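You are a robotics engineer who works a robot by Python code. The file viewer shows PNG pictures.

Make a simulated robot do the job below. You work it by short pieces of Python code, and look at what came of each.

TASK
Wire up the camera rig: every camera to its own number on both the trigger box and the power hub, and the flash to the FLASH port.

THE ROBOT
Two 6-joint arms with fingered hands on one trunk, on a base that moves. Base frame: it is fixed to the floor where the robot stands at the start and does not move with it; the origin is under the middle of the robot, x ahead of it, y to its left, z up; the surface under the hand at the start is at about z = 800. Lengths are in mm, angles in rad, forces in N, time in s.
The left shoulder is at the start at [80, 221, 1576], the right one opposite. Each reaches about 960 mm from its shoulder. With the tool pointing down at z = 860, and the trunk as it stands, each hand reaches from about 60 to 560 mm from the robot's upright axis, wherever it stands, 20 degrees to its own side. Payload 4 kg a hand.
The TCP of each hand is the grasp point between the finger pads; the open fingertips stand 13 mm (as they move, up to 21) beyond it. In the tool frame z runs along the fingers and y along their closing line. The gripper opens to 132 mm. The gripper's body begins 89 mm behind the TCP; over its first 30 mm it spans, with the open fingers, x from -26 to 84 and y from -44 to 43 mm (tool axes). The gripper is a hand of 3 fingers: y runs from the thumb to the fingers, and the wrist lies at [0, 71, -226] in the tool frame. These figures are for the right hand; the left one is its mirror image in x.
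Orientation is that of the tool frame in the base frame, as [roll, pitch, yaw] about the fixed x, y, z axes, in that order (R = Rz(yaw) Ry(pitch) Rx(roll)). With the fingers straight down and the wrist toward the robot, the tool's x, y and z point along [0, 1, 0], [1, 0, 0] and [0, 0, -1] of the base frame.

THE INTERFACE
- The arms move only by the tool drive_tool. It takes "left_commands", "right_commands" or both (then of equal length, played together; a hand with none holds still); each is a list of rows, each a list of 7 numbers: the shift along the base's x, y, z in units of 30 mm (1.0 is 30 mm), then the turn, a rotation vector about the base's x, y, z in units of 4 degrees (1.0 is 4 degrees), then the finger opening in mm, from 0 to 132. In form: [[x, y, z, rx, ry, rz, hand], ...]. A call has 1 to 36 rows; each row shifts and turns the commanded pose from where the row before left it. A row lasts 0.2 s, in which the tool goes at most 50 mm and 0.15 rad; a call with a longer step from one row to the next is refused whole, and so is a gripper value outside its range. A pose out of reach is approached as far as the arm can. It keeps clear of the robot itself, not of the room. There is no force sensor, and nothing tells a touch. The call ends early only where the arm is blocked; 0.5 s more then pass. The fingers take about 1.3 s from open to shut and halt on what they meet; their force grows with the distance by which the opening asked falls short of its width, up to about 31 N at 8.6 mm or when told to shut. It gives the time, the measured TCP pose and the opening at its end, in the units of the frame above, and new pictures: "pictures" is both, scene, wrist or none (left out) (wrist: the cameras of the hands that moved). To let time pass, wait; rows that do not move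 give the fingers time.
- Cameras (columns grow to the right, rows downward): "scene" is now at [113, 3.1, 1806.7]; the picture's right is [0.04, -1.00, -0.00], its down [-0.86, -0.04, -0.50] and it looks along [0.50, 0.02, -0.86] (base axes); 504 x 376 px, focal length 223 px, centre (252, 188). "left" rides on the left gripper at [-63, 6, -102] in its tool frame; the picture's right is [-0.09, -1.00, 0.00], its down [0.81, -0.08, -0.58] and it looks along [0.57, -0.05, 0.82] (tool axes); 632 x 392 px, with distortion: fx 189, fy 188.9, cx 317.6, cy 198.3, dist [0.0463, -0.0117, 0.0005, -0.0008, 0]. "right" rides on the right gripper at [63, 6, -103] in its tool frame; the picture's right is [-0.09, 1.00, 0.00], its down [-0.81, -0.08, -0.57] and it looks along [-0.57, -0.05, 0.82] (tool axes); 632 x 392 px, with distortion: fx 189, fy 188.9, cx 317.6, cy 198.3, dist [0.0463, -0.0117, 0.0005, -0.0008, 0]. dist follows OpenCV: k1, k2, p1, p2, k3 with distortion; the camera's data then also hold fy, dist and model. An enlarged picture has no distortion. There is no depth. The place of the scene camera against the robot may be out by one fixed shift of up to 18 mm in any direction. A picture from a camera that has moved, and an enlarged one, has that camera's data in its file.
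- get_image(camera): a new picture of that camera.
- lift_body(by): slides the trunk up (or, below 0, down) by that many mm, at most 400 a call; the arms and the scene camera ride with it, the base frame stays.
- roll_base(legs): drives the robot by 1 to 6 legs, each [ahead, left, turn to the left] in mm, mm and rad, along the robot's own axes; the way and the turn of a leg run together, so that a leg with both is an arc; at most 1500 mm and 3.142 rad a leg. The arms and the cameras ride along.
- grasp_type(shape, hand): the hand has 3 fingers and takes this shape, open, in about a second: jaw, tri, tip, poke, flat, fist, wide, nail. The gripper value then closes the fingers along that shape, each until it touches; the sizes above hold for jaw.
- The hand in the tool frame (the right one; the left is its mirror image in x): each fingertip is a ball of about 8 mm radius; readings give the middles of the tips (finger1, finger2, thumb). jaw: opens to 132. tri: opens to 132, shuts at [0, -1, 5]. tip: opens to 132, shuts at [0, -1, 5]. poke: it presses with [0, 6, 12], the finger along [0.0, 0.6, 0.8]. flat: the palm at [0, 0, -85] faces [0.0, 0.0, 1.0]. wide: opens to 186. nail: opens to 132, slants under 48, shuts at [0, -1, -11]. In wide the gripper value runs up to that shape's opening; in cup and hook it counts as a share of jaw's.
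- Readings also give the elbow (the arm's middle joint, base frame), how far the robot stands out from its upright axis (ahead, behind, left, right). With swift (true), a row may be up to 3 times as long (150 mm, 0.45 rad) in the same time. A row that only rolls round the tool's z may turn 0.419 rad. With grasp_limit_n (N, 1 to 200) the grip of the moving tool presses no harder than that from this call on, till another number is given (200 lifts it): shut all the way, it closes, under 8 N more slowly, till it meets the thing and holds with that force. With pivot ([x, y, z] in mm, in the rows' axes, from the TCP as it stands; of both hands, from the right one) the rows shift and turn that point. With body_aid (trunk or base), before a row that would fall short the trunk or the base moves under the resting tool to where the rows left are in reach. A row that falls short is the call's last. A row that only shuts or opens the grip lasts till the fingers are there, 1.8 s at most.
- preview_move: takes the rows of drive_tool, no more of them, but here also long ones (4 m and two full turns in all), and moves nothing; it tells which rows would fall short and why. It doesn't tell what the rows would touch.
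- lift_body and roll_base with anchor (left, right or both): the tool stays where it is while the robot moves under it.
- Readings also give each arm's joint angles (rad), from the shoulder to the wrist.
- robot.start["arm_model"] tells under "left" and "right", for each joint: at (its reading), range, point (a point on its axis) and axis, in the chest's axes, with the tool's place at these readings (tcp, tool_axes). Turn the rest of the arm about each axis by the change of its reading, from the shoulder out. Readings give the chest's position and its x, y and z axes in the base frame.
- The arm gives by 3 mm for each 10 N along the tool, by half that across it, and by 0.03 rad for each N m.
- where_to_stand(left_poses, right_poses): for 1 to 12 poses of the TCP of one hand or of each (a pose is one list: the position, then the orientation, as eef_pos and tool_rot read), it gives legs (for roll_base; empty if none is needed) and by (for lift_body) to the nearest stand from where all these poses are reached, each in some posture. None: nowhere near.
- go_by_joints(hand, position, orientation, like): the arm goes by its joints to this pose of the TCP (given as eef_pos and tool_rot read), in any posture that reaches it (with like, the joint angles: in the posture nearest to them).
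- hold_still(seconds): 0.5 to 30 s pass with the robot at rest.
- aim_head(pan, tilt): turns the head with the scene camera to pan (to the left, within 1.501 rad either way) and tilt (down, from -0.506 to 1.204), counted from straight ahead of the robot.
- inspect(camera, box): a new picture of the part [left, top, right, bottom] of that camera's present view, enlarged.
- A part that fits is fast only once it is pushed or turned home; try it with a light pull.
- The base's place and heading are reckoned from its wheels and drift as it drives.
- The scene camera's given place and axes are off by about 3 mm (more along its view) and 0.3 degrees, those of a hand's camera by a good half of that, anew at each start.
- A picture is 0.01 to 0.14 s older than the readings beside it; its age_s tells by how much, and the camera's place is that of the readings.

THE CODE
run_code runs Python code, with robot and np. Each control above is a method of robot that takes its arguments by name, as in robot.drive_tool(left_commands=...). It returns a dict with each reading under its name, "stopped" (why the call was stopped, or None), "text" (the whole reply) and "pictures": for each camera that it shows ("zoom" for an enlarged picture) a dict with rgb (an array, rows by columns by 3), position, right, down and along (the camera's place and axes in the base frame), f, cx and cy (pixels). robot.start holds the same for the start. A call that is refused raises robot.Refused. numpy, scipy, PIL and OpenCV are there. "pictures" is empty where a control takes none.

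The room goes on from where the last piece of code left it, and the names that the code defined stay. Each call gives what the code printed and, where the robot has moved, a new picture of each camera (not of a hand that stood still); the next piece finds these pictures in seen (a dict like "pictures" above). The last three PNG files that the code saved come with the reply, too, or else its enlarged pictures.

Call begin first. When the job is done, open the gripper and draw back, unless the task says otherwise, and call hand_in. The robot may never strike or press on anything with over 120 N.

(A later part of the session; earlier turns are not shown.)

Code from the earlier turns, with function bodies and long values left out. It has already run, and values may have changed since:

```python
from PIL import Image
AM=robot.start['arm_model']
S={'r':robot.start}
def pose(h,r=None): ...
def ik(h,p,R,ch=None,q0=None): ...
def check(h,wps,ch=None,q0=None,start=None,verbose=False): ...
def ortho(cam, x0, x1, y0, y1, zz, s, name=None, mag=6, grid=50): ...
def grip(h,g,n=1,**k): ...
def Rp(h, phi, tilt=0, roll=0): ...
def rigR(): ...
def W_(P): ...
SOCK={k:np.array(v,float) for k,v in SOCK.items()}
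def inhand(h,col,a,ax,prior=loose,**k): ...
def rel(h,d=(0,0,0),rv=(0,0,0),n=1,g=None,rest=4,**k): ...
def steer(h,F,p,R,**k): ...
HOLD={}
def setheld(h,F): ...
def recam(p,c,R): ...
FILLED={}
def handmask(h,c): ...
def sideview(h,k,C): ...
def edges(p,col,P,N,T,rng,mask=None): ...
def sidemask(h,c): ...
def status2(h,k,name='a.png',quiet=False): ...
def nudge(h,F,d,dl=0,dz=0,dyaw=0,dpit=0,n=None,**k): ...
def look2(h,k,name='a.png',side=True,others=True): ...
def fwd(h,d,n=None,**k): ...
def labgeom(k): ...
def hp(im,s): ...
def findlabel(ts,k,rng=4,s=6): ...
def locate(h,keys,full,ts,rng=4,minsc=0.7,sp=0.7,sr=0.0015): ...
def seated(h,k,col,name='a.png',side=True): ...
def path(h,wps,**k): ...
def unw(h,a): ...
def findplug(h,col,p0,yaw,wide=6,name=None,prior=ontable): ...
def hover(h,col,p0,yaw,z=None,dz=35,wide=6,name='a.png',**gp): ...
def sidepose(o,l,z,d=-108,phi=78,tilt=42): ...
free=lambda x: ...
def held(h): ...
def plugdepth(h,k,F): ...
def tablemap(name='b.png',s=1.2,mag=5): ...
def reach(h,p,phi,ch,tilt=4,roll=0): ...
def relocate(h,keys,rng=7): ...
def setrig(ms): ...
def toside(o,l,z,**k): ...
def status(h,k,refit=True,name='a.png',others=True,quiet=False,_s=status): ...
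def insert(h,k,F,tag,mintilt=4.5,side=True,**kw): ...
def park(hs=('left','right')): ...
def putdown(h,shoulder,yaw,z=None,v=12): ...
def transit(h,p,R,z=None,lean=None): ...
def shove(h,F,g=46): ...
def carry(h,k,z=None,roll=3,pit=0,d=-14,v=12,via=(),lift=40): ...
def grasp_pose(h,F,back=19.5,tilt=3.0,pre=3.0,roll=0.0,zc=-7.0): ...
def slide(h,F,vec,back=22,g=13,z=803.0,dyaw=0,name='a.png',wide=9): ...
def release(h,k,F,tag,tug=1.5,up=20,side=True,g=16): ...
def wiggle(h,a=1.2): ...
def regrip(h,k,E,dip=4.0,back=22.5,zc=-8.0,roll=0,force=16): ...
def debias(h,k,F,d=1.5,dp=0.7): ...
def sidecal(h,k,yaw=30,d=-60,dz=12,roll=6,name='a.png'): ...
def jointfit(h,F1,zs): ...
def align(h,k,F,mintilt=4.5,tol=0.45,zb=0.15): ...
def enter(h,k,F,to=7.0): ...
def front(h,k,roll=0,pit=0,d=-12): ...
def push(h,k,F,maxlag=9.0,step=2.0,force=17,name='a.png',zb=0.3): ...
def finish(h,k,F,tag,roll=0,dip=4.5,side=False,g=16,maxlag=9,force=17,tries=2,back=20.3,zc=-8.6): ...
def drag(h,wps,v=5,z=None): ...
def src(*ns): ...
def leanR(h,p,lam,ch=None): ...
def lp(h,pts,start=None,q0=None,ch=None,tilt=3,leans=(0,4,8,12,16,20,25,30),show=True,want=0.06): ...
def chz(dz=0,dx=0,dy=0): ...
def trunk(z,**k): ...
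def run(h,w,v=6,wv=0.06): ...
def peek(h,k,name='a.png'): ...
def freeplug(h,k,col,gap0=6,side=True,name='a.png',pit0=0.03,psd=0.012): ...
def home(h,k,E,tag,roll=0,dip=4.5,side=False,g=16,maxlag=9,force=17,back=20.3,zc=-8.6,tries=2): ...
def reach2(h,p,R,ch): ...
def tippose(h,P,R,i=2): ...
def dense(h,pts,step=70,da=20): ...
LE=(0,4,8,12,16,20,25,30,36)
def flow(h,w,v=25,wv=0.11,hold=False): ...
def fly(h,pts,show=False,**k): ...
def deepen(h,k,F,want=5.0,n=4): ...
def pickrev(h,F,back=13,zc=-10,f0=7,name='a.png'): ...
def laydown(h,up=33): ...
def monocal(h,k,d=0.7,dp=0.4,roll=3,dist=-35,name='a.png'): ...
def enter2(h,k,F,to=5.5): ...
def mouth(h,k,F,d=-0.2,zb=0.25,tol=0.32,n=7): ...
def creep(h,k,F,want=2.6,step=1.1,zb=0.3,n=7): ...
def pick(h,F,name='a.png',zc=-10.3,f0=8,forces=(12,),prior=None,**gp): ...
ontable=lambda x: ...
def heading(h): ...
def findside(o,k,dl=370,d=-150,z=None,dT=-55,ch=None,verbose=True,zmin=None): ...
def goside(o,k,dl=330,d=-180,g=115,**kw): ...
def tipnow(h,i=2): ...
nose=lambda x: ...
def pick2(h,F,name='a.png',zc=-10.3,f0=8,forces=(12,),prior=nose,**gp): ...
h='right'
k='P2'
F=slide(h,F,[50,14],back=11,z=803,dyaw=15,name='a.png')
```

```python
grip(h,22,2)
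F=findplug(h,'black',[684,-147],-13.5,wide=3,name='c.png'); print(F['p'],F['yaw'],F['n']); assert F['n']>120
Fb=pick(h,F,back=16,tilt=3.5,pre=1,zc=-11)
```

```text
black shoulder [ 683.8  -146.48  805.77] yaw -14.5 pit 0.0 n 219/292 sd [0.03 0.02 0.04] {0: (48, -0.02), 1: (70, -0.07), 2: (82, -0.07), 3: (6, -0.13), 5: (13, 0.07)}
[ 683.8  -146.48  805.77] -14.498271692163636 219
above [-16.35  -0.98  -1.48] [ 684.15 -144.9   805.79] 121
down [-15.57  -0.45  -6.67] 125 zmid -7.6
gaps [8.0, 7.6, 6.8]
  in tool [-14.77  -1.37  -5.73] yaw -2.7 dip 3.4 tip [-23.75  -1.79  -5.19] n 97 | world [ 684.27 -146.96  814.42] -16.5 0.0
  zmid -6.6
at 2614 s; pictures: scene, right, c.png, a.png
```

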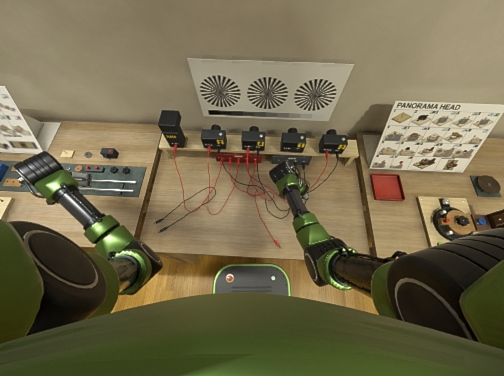

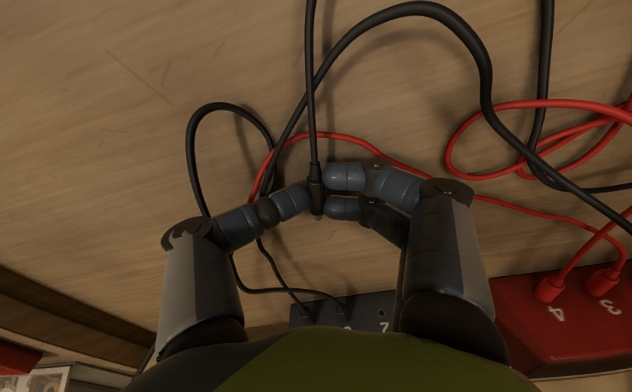

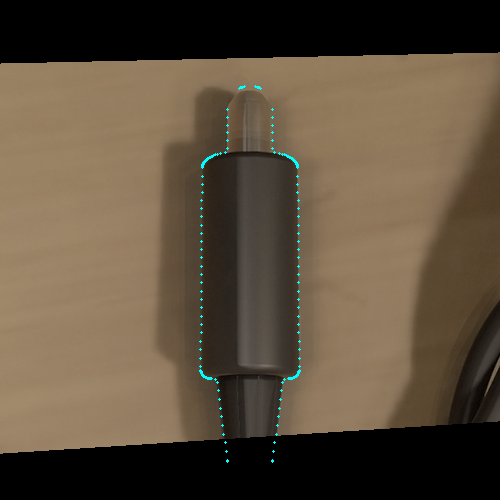

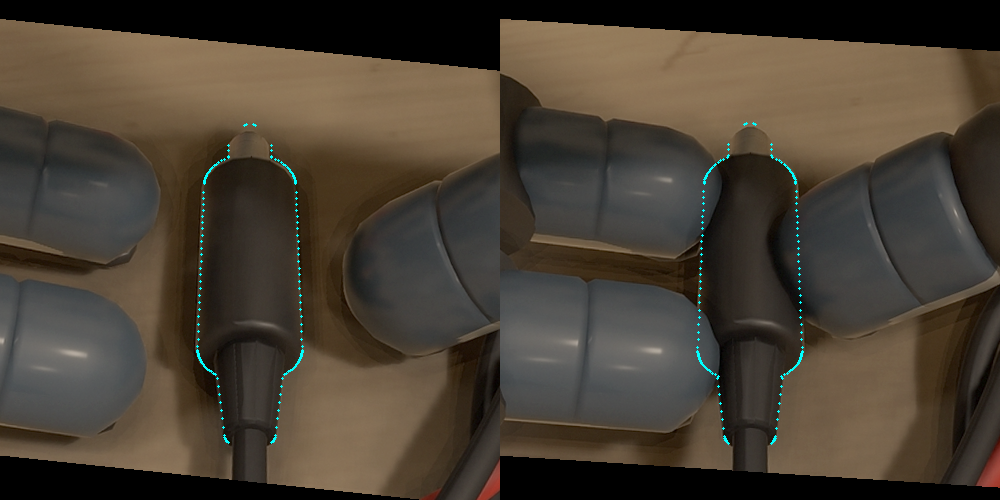

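```python
fly(h,[(720,-130,813,-8,3.5),(785,-115,812,-3,3.5)],v=7,hold=True,show=True)
fly(h,[(750,-115,810,-3,3.5)],v=7,hold=True)
H=HOLD[h]; Fm=inhand(h,H['col'],H['a'],H['axt']); Image.fromarray(Fm['im']).save('a.png')
M=ortho('scene',520,860,-260,200,804,2.4,'b.png',mag=5)
```

```text
lean/marg/elbow 0/0.42/e1.1 0/0.49/e0.7
gaps [6.8] 6.8 [ 785.5 -118.   812.6]
gaps [6.4] 6.3 [ 749.7 -113.9  809.8]
  in tool [-14.66  -1.46  -5.48] yaw -2.7 dip 3.9 tip [-23.62  -1.89  -4.86] n 96 | world [ 763.76 -116.23  815.01] -5.8 -0.2
at 2623 s; pictures: scene, right, a.png, b.png
```

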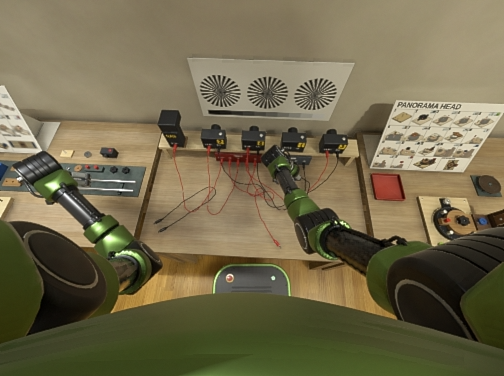

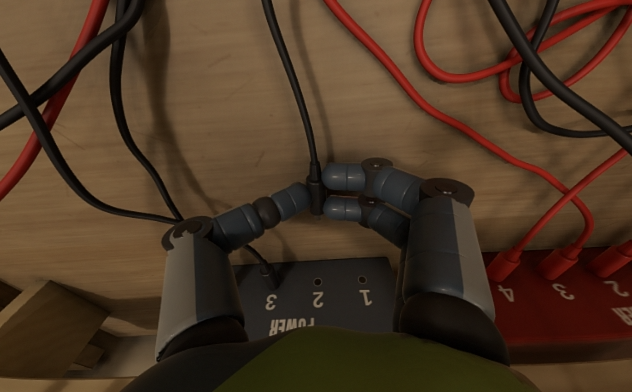

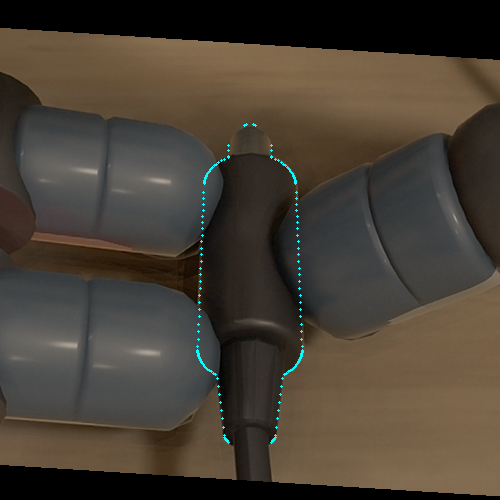

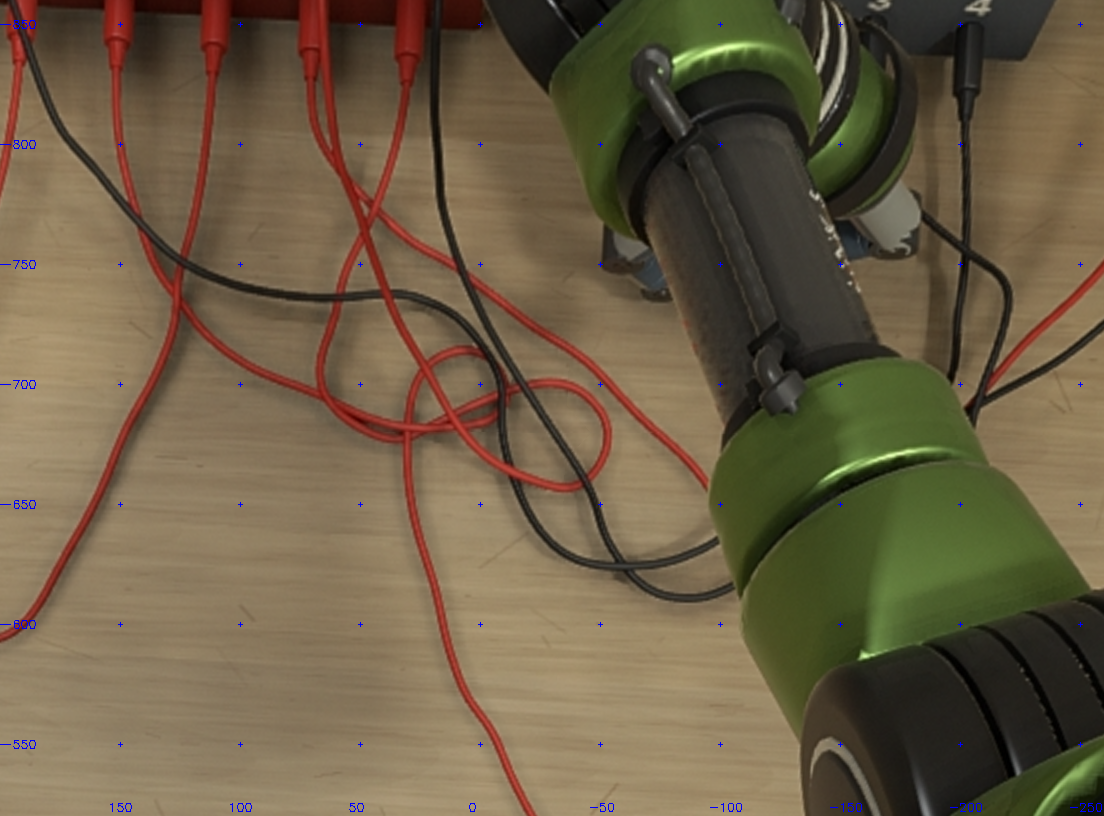

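```python
p,R=pose(h); rel(h,[0,0,800.5-p[2]],n=3); grip(h,15,3)
trunk(1480,anchor='right')
goside('left',k)
grip(h,22,3)
F=findplug(h,'black',[764,-116],-5.8,wide=6,name='a.png'); print(F['p'],F['yaw'],F['n'],F['a'])
```

```text
chest [206.0, 48.9, 1480.0]
left P2 -180 (array([720.61, 101.82, 905.74]), (72, 40, np.float64(0.35), -1, 189, -60, 886))
black shoulder [ 761.07 -114.28  805.8 ] yaw -0.1 pit 0.0 n 97/184 sd [0.06 0.03 0.04] {0: (14, 0.06), 1: (40, 0.03), 2: (8, 0.32), 3: (4, 0.05), 4: (2, 0.05), 5: (10, -0.02), 6: (19, 0.0)}
[ 761.07 -114.28  805.8 ] -0.06873251400810083 97 [-11.97   1.27  -5.66]
at 2639 s; pictures: scene, right, left, a.png
```

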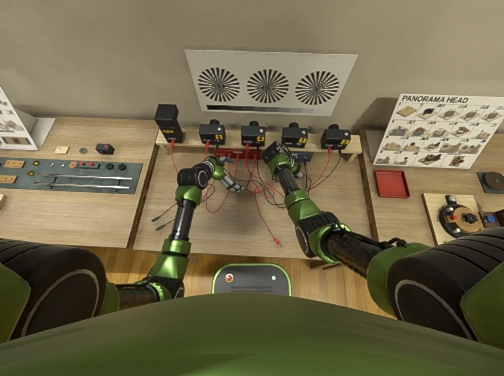

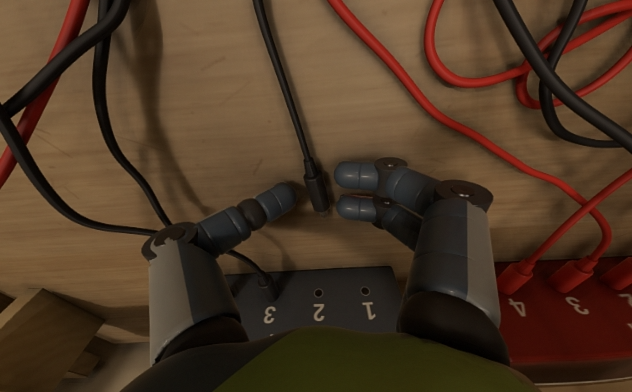

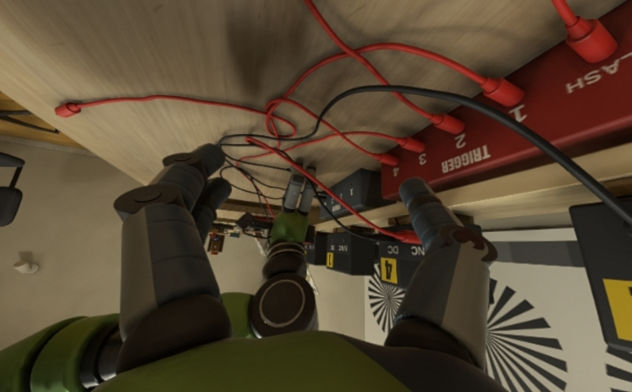

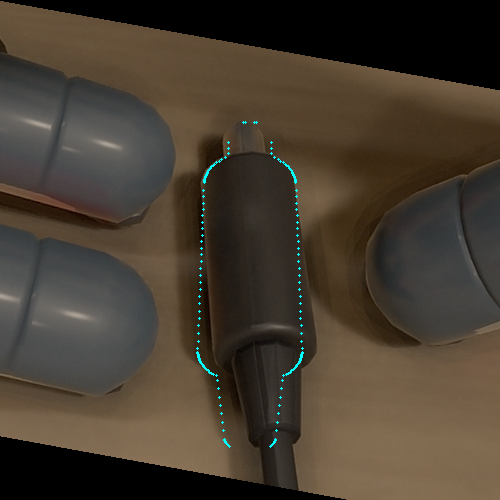

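```python
F=findplug(h,'black',[761,-114],7,wide=3,name='c.png'); print(F['p'],F['yaw'],F['n'],F['a']); assert F['n']>120
Fb=pick(h,F,back=17.5,tilt=3.5,pre=1.5,zc=-11)
```

```text
black shoulder [ 761.29 -114.07  805.77] yaw 4.6 pit -0.0 n 172/188 sd [0.06 0.03 0.04] {0: (41, -0.1), 1: (42, -0.04), 2: (45, -0.14), 3: (6, -0.03), 4: (2, -0.21), 5: (16, 0.0), 6: (20, 0.01)}
[ 761.29 -114.07  805.77] 4.576480766800056 172 [-12.19   1.49  -5.61]
above [-16.82  -1.44  -0.85] [ 762.27 -113.66  805.8 ] 176
down [-16.52  -1.72  -6.38] 154 zmid -7.4
gaps [8.1, 6.8, 6.7]
  in tool [-17.65  -1.74  -5.81] yaw -5.4 dip -1.5 tip [-26.6   -2.59  -6.04] n 106 | world [ 759.37 -114.72  812.15] 0.6 5.0
  zmid -5.4
at 2649 s; pictures: scene, right, c.png, a.png
```

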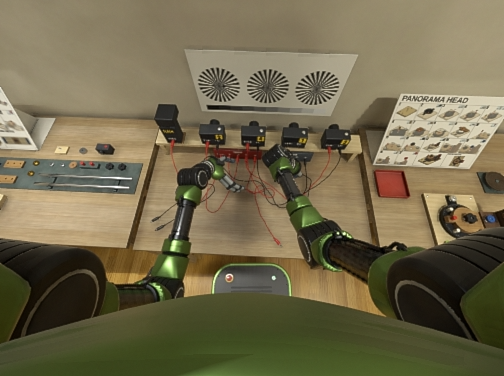

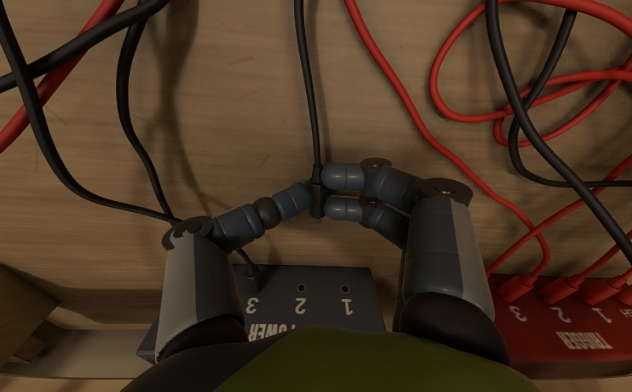

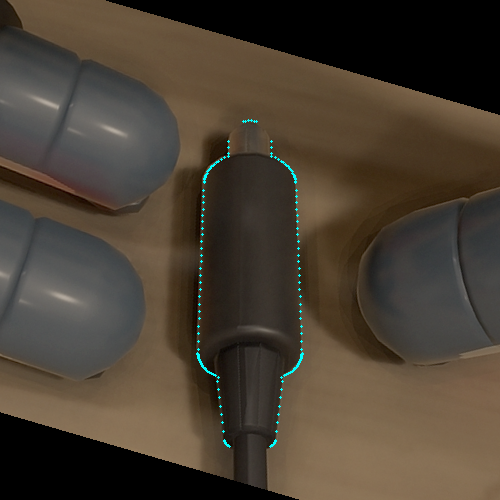

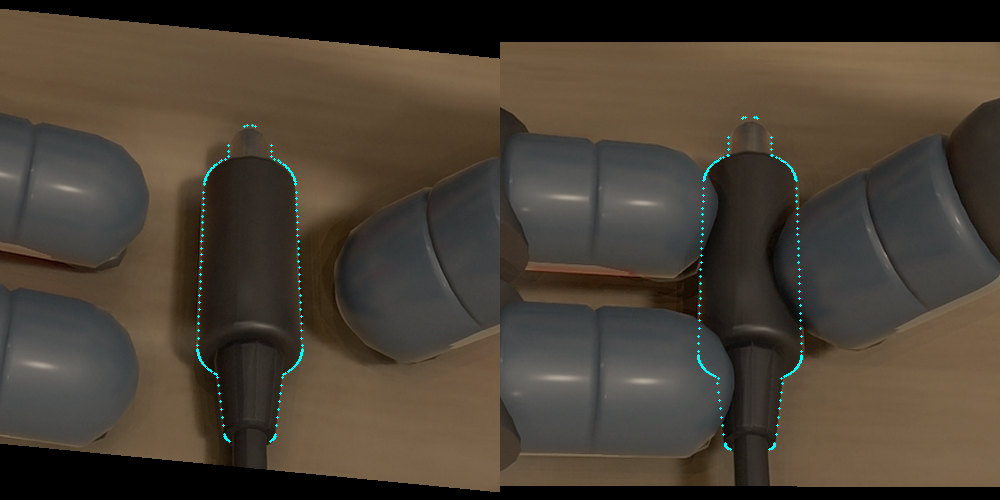

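```python
rel(h,[0,0,10],n=2)
F=sidecal(h,k,yaw=20,d=-55,dz=8,roll=2); print(S['r']['right_finger_gap'])
```

```text
in tool [-16.7   -1.62  -6.49] yaw -5.2 dip 2.2 tip [-25.66  -2.43  -6.14] n 100 | world [ 783.08 -111.46  830.15] 17.1 -3.6
  depth corr [-0.29 -0.29 -0.06]
P2 tip(d,l,z) [-54.3   16.75   7.12] yaw 20.7 pit -3.6 n 100 side 14 | mono [-54.12  16.83   6.9 ] -3.6 | slip [ 0.19  0.   -0.22] rings P2 P1 p2 p1 0
hold [-16.51  -1.61  -6.71] dip 2.2
7.1
at 2653 s; pictures: scene, right, a.png
```

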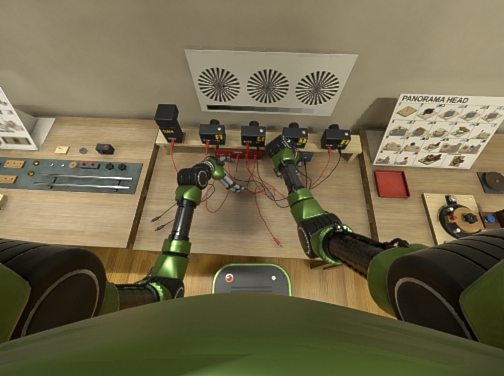

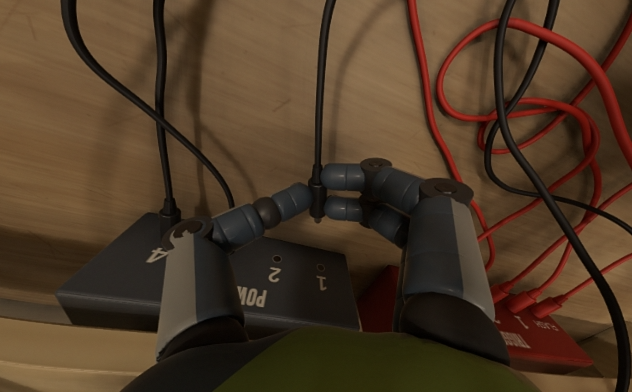

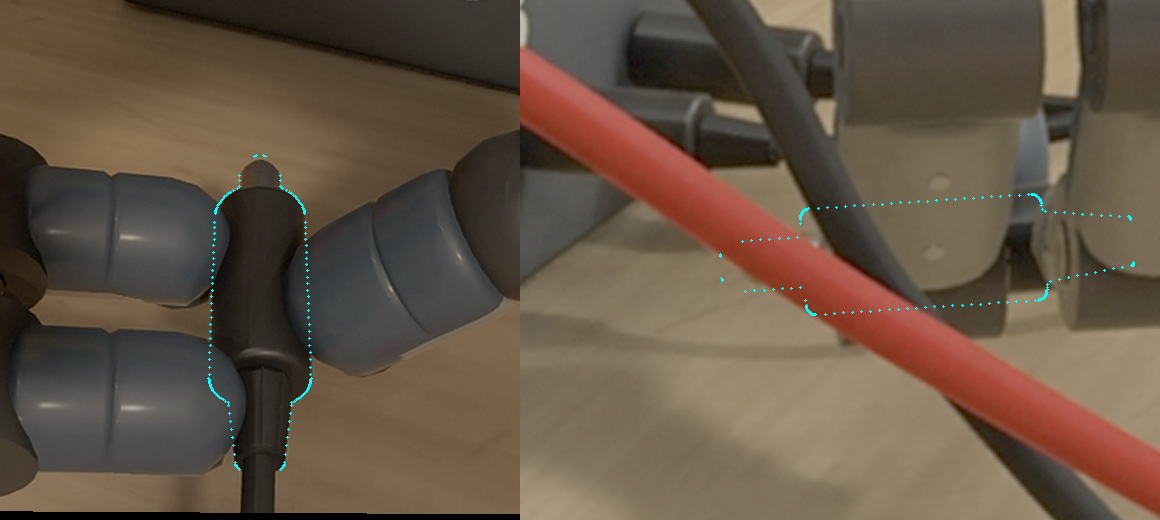

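```python
print([ (tipnow('left',i)).round(0) for i in range(3)])
rel('left',[18,0,-4],n=3)
F=status2(h,k,name='a.png'); print(F['a'],F['axt'],S['r']['right_finger_gap'])
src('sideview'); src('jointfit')
```

```text
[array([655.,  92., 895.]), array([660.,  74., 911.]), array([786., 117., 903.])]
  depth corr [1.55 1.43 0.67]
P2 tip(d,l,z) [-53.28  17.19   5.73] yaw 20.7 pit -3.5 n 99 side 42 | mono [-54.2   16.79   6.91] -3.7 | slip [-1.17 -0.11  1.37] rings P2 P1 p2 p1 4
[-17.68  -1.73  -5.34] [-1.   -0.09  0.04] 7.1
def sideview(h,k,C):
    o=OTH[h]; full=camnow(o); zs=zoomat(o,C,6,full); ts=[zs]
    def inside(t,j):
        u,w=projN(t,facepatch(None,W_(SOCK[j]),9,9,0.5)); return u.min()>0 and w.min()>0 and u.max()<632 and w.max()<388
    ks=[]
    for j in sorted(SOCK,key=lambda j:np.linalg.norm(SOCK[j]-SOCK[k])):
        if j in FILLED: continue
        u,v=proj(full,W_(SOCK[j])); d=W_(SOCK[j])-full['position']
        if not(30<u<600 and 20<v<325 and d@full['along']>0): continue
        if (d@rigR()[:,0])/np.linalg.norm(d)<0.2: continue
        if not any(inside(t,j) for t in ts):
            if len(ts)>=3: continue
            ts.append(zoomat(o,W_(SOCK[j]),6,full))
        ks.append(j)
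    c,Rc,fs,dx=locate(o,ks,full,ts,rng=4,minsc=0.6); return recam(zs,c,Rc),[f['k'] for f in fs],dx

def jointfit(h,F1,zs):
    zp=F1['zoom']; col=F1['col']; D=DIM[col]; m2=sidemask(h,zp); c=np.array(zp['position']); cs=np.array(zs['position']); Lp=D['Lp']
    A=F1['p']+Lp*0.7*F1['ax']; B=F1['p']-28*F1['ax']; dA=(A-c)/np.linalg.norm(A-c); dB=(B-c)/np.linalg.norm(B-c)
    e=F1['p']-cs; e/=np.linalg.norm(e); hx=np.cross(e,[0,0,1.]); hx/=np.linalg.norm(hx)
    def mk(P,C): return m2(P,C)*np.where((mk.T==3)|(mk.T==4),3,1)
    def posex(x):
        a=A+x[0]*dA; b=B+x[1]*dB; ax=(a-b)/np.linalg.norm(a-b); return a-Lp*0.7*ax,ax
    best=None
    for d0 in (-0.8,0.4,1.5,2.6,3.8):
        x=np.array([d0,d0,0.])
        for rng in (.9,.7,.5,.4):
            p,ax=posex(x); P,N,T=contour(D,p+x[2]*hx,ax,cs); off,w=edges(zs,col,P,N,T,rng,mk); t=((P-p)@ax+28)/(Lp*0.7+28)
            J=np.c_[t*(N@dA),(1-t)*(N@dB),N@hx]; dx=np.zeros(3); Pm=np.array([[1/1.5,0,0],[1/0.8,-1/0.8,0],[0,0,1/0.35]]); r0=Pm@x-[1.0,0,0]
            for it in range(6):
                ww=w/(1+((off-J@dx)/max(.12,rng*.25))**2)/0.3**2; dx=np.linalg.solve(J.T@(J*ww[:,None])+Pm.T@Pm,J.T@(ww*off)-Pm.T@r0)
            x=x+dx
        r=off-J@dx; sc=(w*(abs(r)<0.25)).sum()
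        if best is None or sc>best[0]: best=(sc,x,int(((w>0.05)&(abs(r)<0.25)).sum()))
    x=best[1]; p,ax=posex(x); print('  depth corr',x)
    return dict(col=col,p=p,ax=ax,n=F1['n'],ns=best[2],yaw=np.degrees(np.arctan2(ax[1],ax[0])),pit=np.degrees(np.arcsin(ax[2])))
at 2655 s; pictures: scene, left, a.png
```

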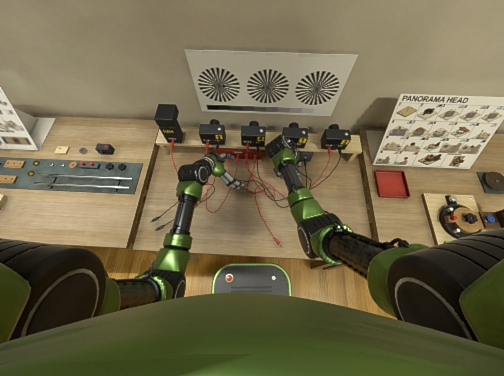

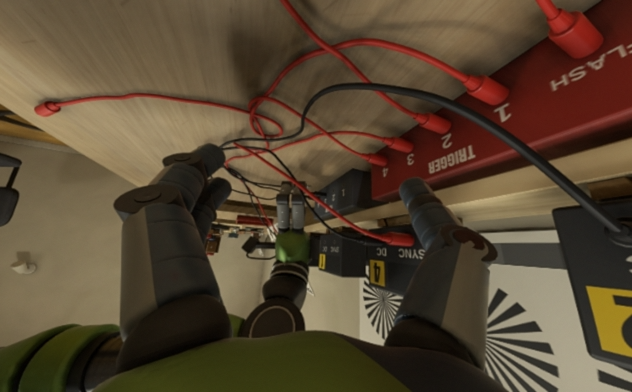

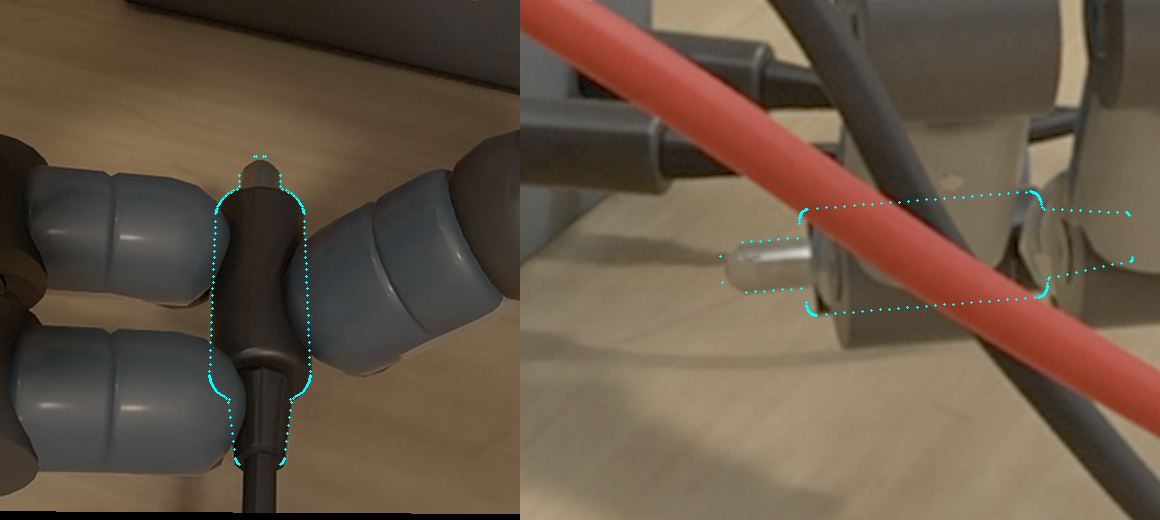

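```python
setheld(h,F)
F=front(h,k); F=align(h,k,F,mintilt=3.2); print(S['r']['right_finger_gap'])
F=mouth(h,k,F,n=5); F=creep(h,k,F); print(S['r']['right_finger_gap'])
```

```text
P2 [-9.49  0.65 -0.95] y-0.2 p0.3 6
dip 2.1, plug pitch 1.1
P2 [-1.75 -0.67  0.6 ] y0.2 p1.0 3
P2 [-2.2  -0.26 -0.44] y0.3 p1.0 4
P2 [-1.05  0.03  0.74] y0.3 p1.1 4
P2 [-2.06  0.17 -0.23] y0.3 p1.0 4
6.6
P2 [-0.81 -0.03 -0.03] y0.3 p1.1 4
hand [-0.81 -0.03 -0.02] plug depth -1.5 yaw -0.7 pit 0.5 n 89 grip 6.6
hand [0.26 0.29 1.14] plug depth 0.1 yaw -0.0 pit 0.0 n 90 grip 6.8
hand [ 0.98 -0.18  0.7 ] plug depth 0.6 yaw 0.6 pit 0.1 n 84 grip 6.9
hand [2.03 0.25 0.58] plug depth 1.6 yaw -0.2 pit 0.6 n 82 grip 6.8
hand [ 2.93 -0.07 -0.58] plug depth 1.8 yaw 0.3 pit 0.6 n 75 grip 6.9
hand [ 3.44 -0.01 -0.46] plug depth 2.4 yaw 0.1 pit 0.7 n 85 grip 6.9
hand [ 4.2  -0.31  0.11] plug depth 3.3 yaw 0.6 pit 0.6 n 75 grip 6.9
6.9
at 2671 s; pictures: scene, right, a.png
```

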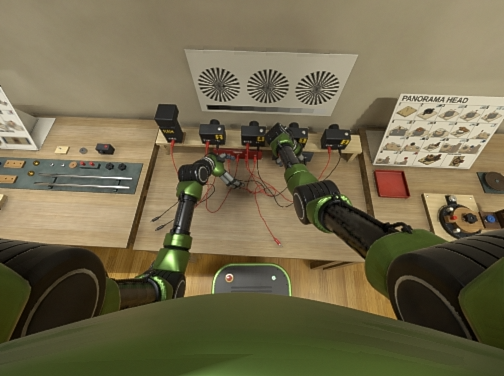

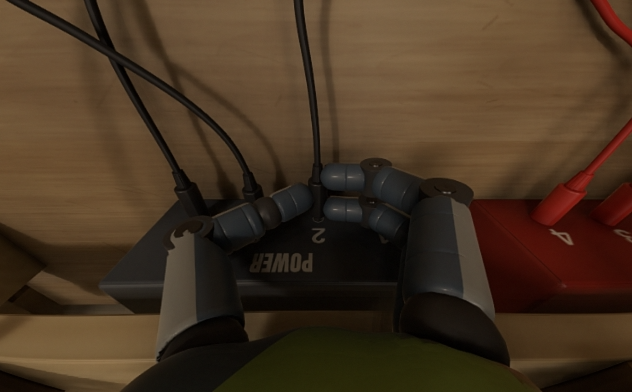

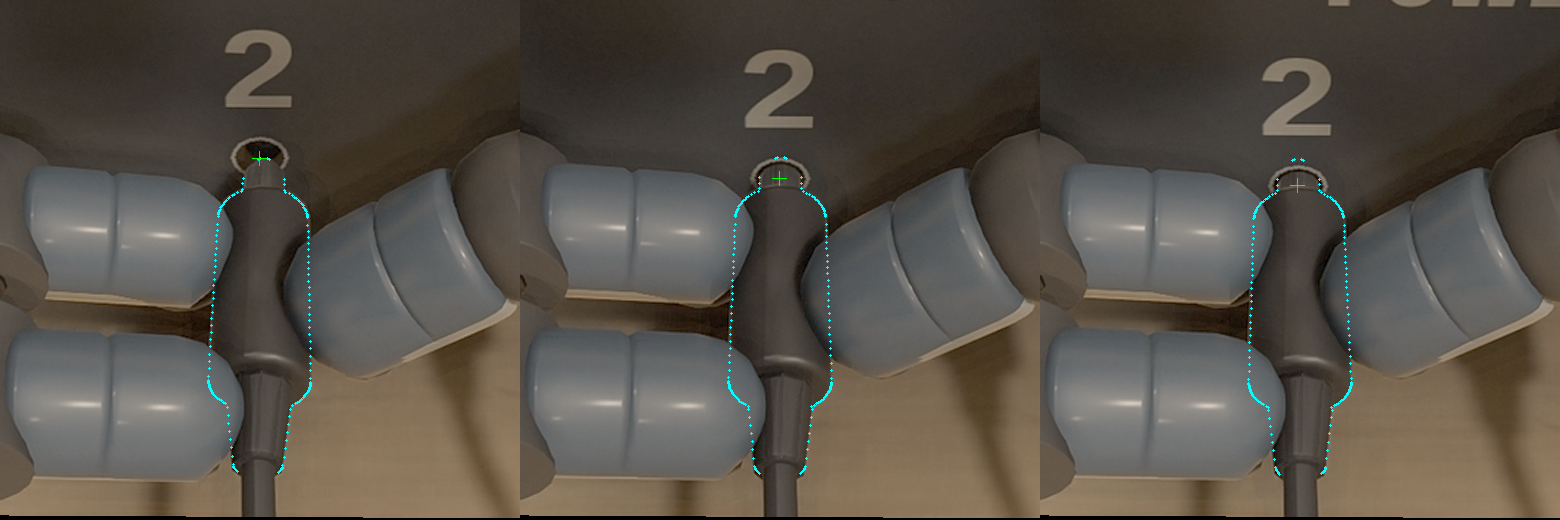

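```python
F=deepen(h,k,F,4.8,n=4); print(F['cmd'],F['tip'])
E=finish(h,k,F,'L1',roll=0,dip=4.5,side=False)
print(FILLED)
```

```text
hand [ 4.99 -0.25  0.77] plug depth 4.2 yaw 0.5 pit 0.4 n 77 grip 7.1
hand [ 5.91 -0.14  0.51] plug depth 4.9 yaw -0.0 pit 0.6 n 84 grip 7.1
8.391114155959137 [ 5.91 -0.14  0.51]
plug [-3.74 -0.08 -0.24] yaw -0.5 pit 2.7 n 176
hold [-19.7   -0.99  -6.55] gap 6.7
P2 [ 4.84  0.21 -0.23] y0.0 p-0.1 2
cmd 6.8 hand [ 5.2  -0.33 -0.39] gap 3.3 yaw 1.3 n 71 grip 6.5
cmd 8.8 hand [ 5.63 -0.2  -0.46] gap 3.2 yaw 1.3 n 75 grip 6.5
cmd 10.8 hand [ 6.14 -0.09 -0.64] gap 3.0 yaw 1.0 n 74 grip 6.5
cmd 12.8 hand [ 6.92 -0.15  0.16] gap 2.2 yaw 0.8 n 74 grip 6.5
cmd 14.8 hand [10.32 -0.    0.05] gap -1.2 yaw 0.7 n 72 grip 6.5
home
after light pull, hand [9.33 0.53 0.37]
P2 shoulder [ 1.03 -0.19 -0.12] yaw -1.0 pit -1.0 n 138 p2 p1 p3
{'TF': 'A', 'FS': 'A', '2S': 'B', 'T1': 'D', 'T2': 'B', 'T3': 'E', 'T4': 'C', '4S': 'C', 'P4': 'R1', '3S': 'E', 'P3': 'R2', '3D': 'R2', '4D': 'R1', '2D': 'L1', 'P2': 'L1'}
at 2698 s; pictures: scene, right, a.png
```

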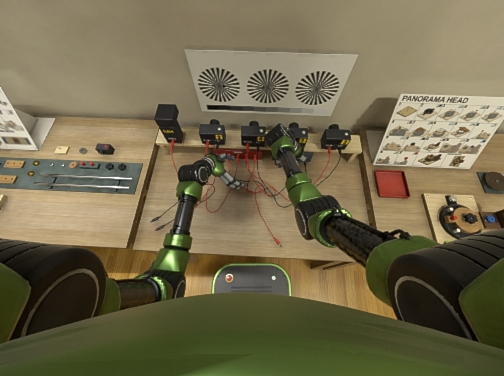

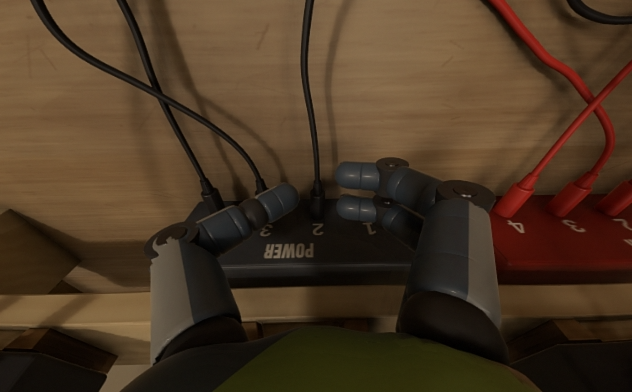

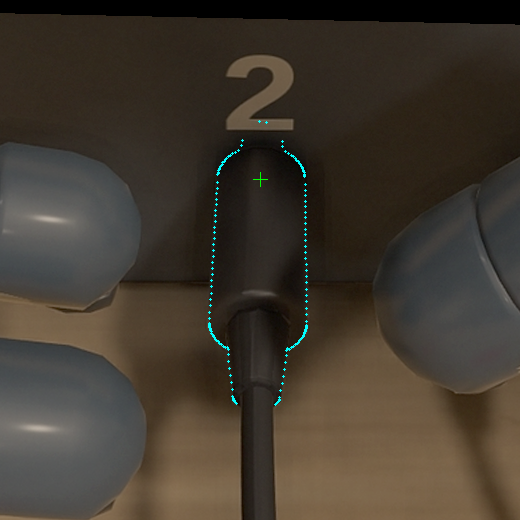

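```python
p,R=pose('left'); path('left',[(p+rigR()@[-40,0,25],R)]); grip('left',22,5); park(['left'])
print(pose('right')[0]); rel('right',[-30,0,30],n=3); park(['right']); grip('right',22,2)
trunk(1570)
M=tablemap('b.png',1.45,mag=6)
```

```text
[ 805.2 -125.9  835.1]
chest [205.6, 47.3, 1569.0]
at 2720 s; pictures: scene, right, left, b.png
```

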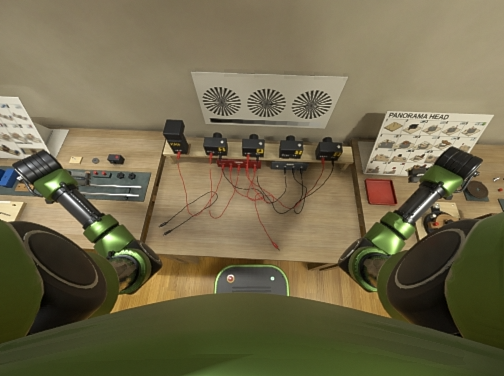

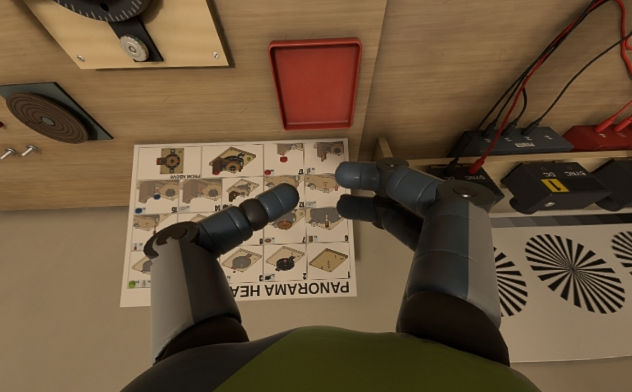

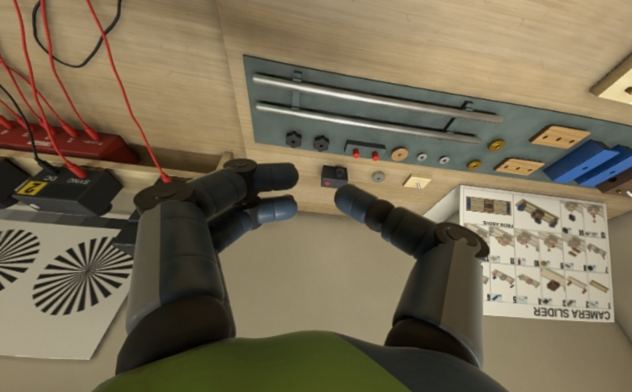

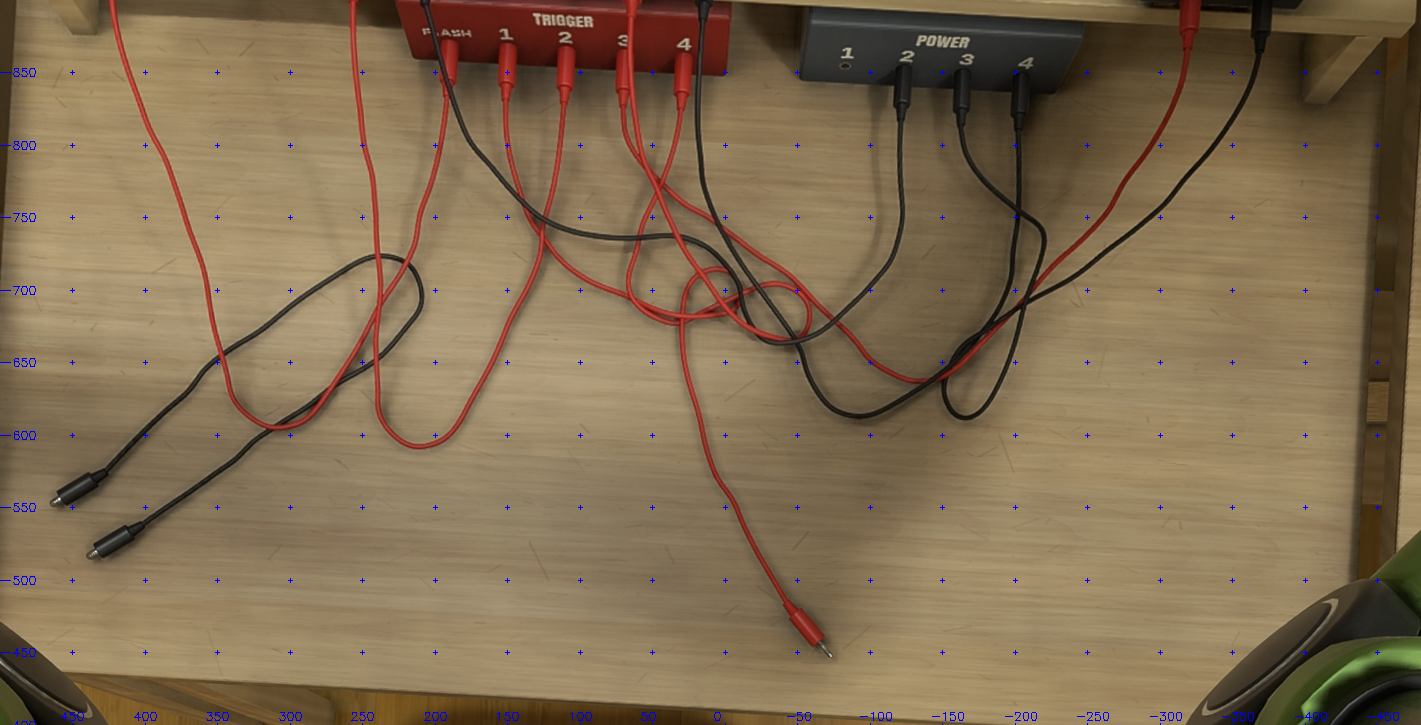

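```python
h='left'; print(AM['left']['range'])
fly(h,[(560,520,980,60,10),(528,425,850,120,3)],show=True)
w=lp(h,dense(h,[(505,425,812,150,1.5),(480,400,812,200,1.5),(480,330,812,240,1.5),(490,200,812,262,1.5),(530,60,812,280,1.5)]),leans=LE)
print(check(h,w))
F=findplug(h,'black',[521,432],122,wide=9,name='a.png'); F['yaw']=unw(h,F['yaw']); print(F['p'],F['yaw'],F['n'])
o=ortho('left',470,620,340,500,806,4.5,'b.png',mag=2.5,grid=20)
```

```text
[[-1.8675, 1.8675], [-1.15192, 2.16421], [0.0, 0.0], [0.03491, 2.56563], [-2.86234, 2.86234], [-2.00713, 2.00713], [-3.00197, 3.00197]]
lean/marg/elbow 0/0.44/e1.7 0/0.29/e1.8 0/0.12/e1.7 8/0.07/e1.7 12/0.08/e1.6 8/0.09/e1.4
lean/marg/elbow 4/0.09/e1.3 0/0.13/e1.2 0/0.18/e1.3 0/0.25/e1.3 0/0.35/e1.4 0/0.51/e1.5 0/0.72/e1.6 0/0.64/e1.6 16/0.57/e1.6 0/0.32/e1.6 0/0.42/e1.5 0/0.46/e1.4
{'q': array([-0.87, -0.18,  0.  ,  1.39,  2.4 ,  0.95,  1.42]), 'marg': np.float64(0.089), 'err': np.float64(0.0), 'minw': np.float64(0.15)}
black shoulder [523.87 430.34 805.78] yaw 120.6 pit -0.0 n 216/232 sd [0.03 0.03 0.04] {0: (48, -0.12), 1: (54, -0.03), 2: (62, -0.13), 3: (8, -0.12), 4: (0, -0.3), 5: (18, -0.02), 6: (26, 0.02)}
[523.87 430.34 805.78] 120.5799204867028 216
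at 2728 s; pictures: scene, left, a.png, b.png
```

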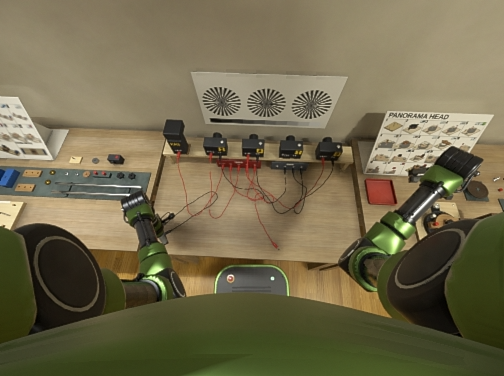

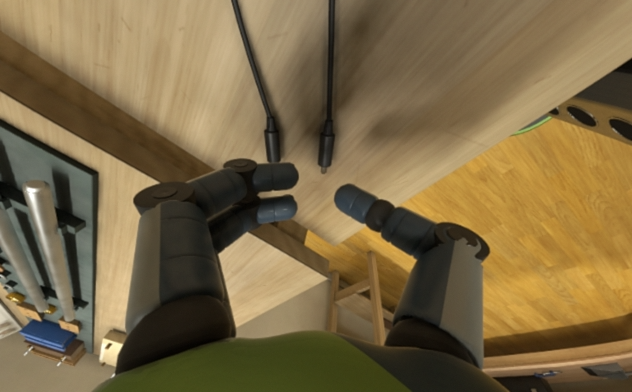

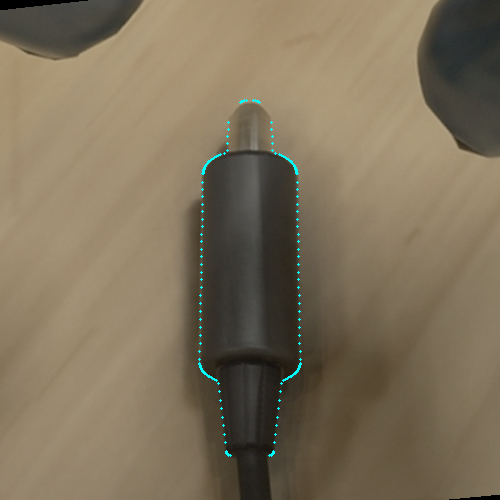

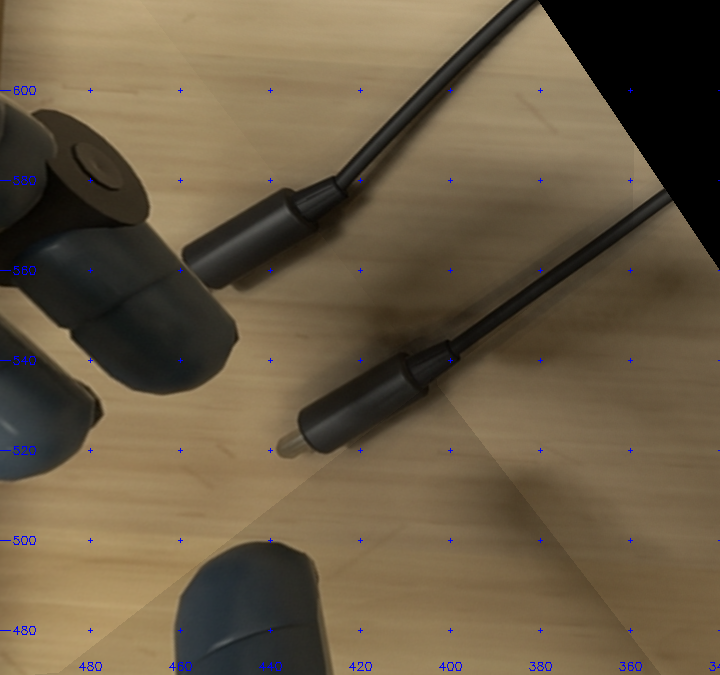

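```python
F=slide(h,F,[-14,-10],back=14,z=803,dyaw=8,name='a.png'); F['yaw']=unw(h,F['yaw']); print(F['p'],F['yaw'],F['n'])
def qs(h,pts):
    w=lp(h,dense(h,pts),leans=LE); st=pose(h); q=S['r'][h+'_joint angles']
    for u,pt in zip(w,dense(h,pts)):
        c=check(h,[u],start=st,q0=q); q=c['q']; st=u; print(np.round(pt[:4]),q,c['marg'],c['minw'])
qs(h,[(495,405,812,160,1.5),(475,370,812,205,1.5),(475,300,812,225,1.5),(490,180,812,235,1.5),(520,40,812,245,1.5)])
```

```text
black shoulder [509.21 419.21 805.78] yaw 128.7 pit -0.0 n 156/222 sd [0.04 0.04 0.04] {0: (21, -0.23), 1: (38, -0.14), 2: (49, -0.14), 3: (8, -0.11), 5: (16, -0.02), 6: (24, 0.0)}
[509.21 419.21 805.78] 128.68122391756913 156
lean/marg/elbow 0/0.08/e1.3 0/0.14/e1.3 0/0.22/e1.4 0/0.31/e1.4 0/0.43/e1.5 0/0.64/e1.6 0/0.67/e1.6 0/0.55/e1.6 8/0.07/e1.6 30/0.08/e1.4 0/0.14/e1.4
[506. 406. 823. 144.] [ 0.62 -0.04  0.    1.3   0.2  -1.93  0.35] 0.04 1.93
[495. 405. 812. 160.] [ 0.7  -0.08  0.    1.29  0.32 -1.84  0.52] 0.108 1.84
[488. 393. 812. 175.] [ 0.74 -0.14  0.    1.35  0.45 -1.76  0.72] 0.189 1.76
[482. 382. 812. 190.] [ 0.77 -0.2   0.    1.41  0.55 -1.65  0.91] 0.278 1.65
[475. 370. 812. 205.] [ 0.8  -0.27  0.    1.47  0.64 -1.52  1.09] 0.396 1.52
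[475. 300. 812. 225.] [ 0.54 -0.44  0.    1.59  0.77 -1.12  1.49] 0.602 1.12
[482. 240. 812. 230.] [ 0.16 -0.48  0.    1.61  0.76 -0.8   1.84] 0.669 0.8
[490. 180. 812. 235.] [-0.25 -0.47  0.    1.6   0.5  -0.53  2.45] 0.554 0.53
[500. 133. 812. 238.] [-0.5  -0.46  0.    1.56  0.2  -0.27  2.93] 0.071 0.27
[510.  87. 812. 242.] [-0.72 -0.45  0.    1.35  0.45  0.34  2.88] 0.043 0.02
[520.  40. 812. 245.] [-0.82 -0.22  0.    1.43  2.72  0.58  0.67] 0.137 0.22
at 2737 s; pictures: scene, left, a.png
```

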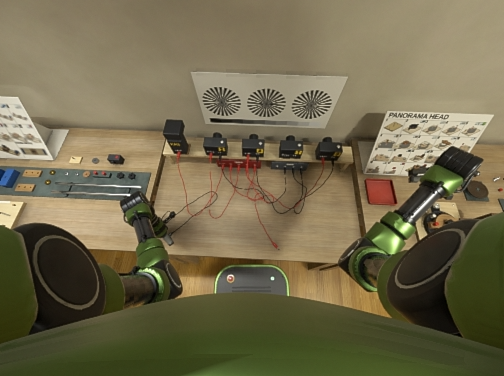

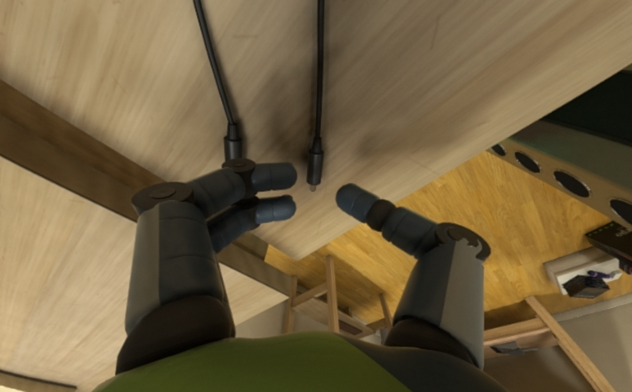

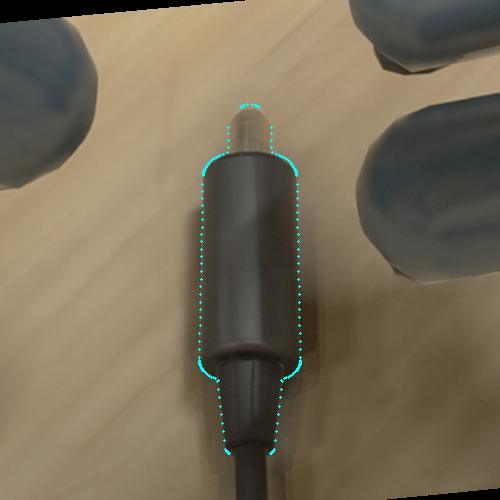

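```python
for pt in [(490,170,800,-125),(490,170,800,-100),(520,150,800,-100),(500,100,800,-125),(520,100,800,-100),(560,100,800,-90)]:
    q,e,m=ik('right',np.array(pt[:3],float),Rp('right',pt[3],2),None,np.array([0.,0,0,1.2,0,-1.7,0])); print(pt,q,round(e,1),round(m,2))
grip(h,22,2)
F=findplug(h,'black',F['p'],F['yaw'],wide=3); F['yaw']=unw(h,F['yaw'])
Fb=pick(h,F,back=13.5,tilt=1.5,pre=0.5)
```

```text
(490, 170, 800, -125) [-0.86  0.24  0.    0.86  0.72 -1.31  1.21] 0.0 0.69
(490, 170, 800, -100) [-0.89  0.35  0.    0.69  0.58 -1.48  0.88] 0.0 0.52
(520, 150, 800, -100) [-0.81  0.38  0.    0.65  0.55 -1.51  0.82] 0.0 0.5
(500, 100, 800, -125) [-0.71  0.1   0.    1.05  0.67 -1.43  1.14] 0.0 0.57
(520, 100, 800, -100) [-0.72  0.24  0.    0.87  0.5  -1.61  0.79] 0.0 0.4
(560, 100, 800, -90) [-0.68  0.4   0.    0.62  0.39 -1.61  0.58] 0.0 0.4
black shoulder [509.22 419.23 805.78] yaw 128.7 pit -0.0 n 151/222 sd [0.04 0.04 0.04] {0: (21, -0.23), 1: (38, -0.14), 2: (44, -0.12), 3: (8, -0.1), 4: (0, -0.37), 5: (16, -0.01), 6: (24, -0.01)}
above [12.82  0.27 -2.54] [509.01 419.14 805.78] 117
down [13.98 -0.55 -7.34] 120 zmid -7.6
gaps [9.3, 8.6, 8.1]
  in tool [15.74 -1.11 -7.17] yaw -1.8 dip -1.9 tip [24.73 -1.39 -7.46] n 108 | world [507.06 422.79 816.43] 129.7 3.0
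  zmid -6.7
at 2747 s; pictures: scene, left, a.png
```

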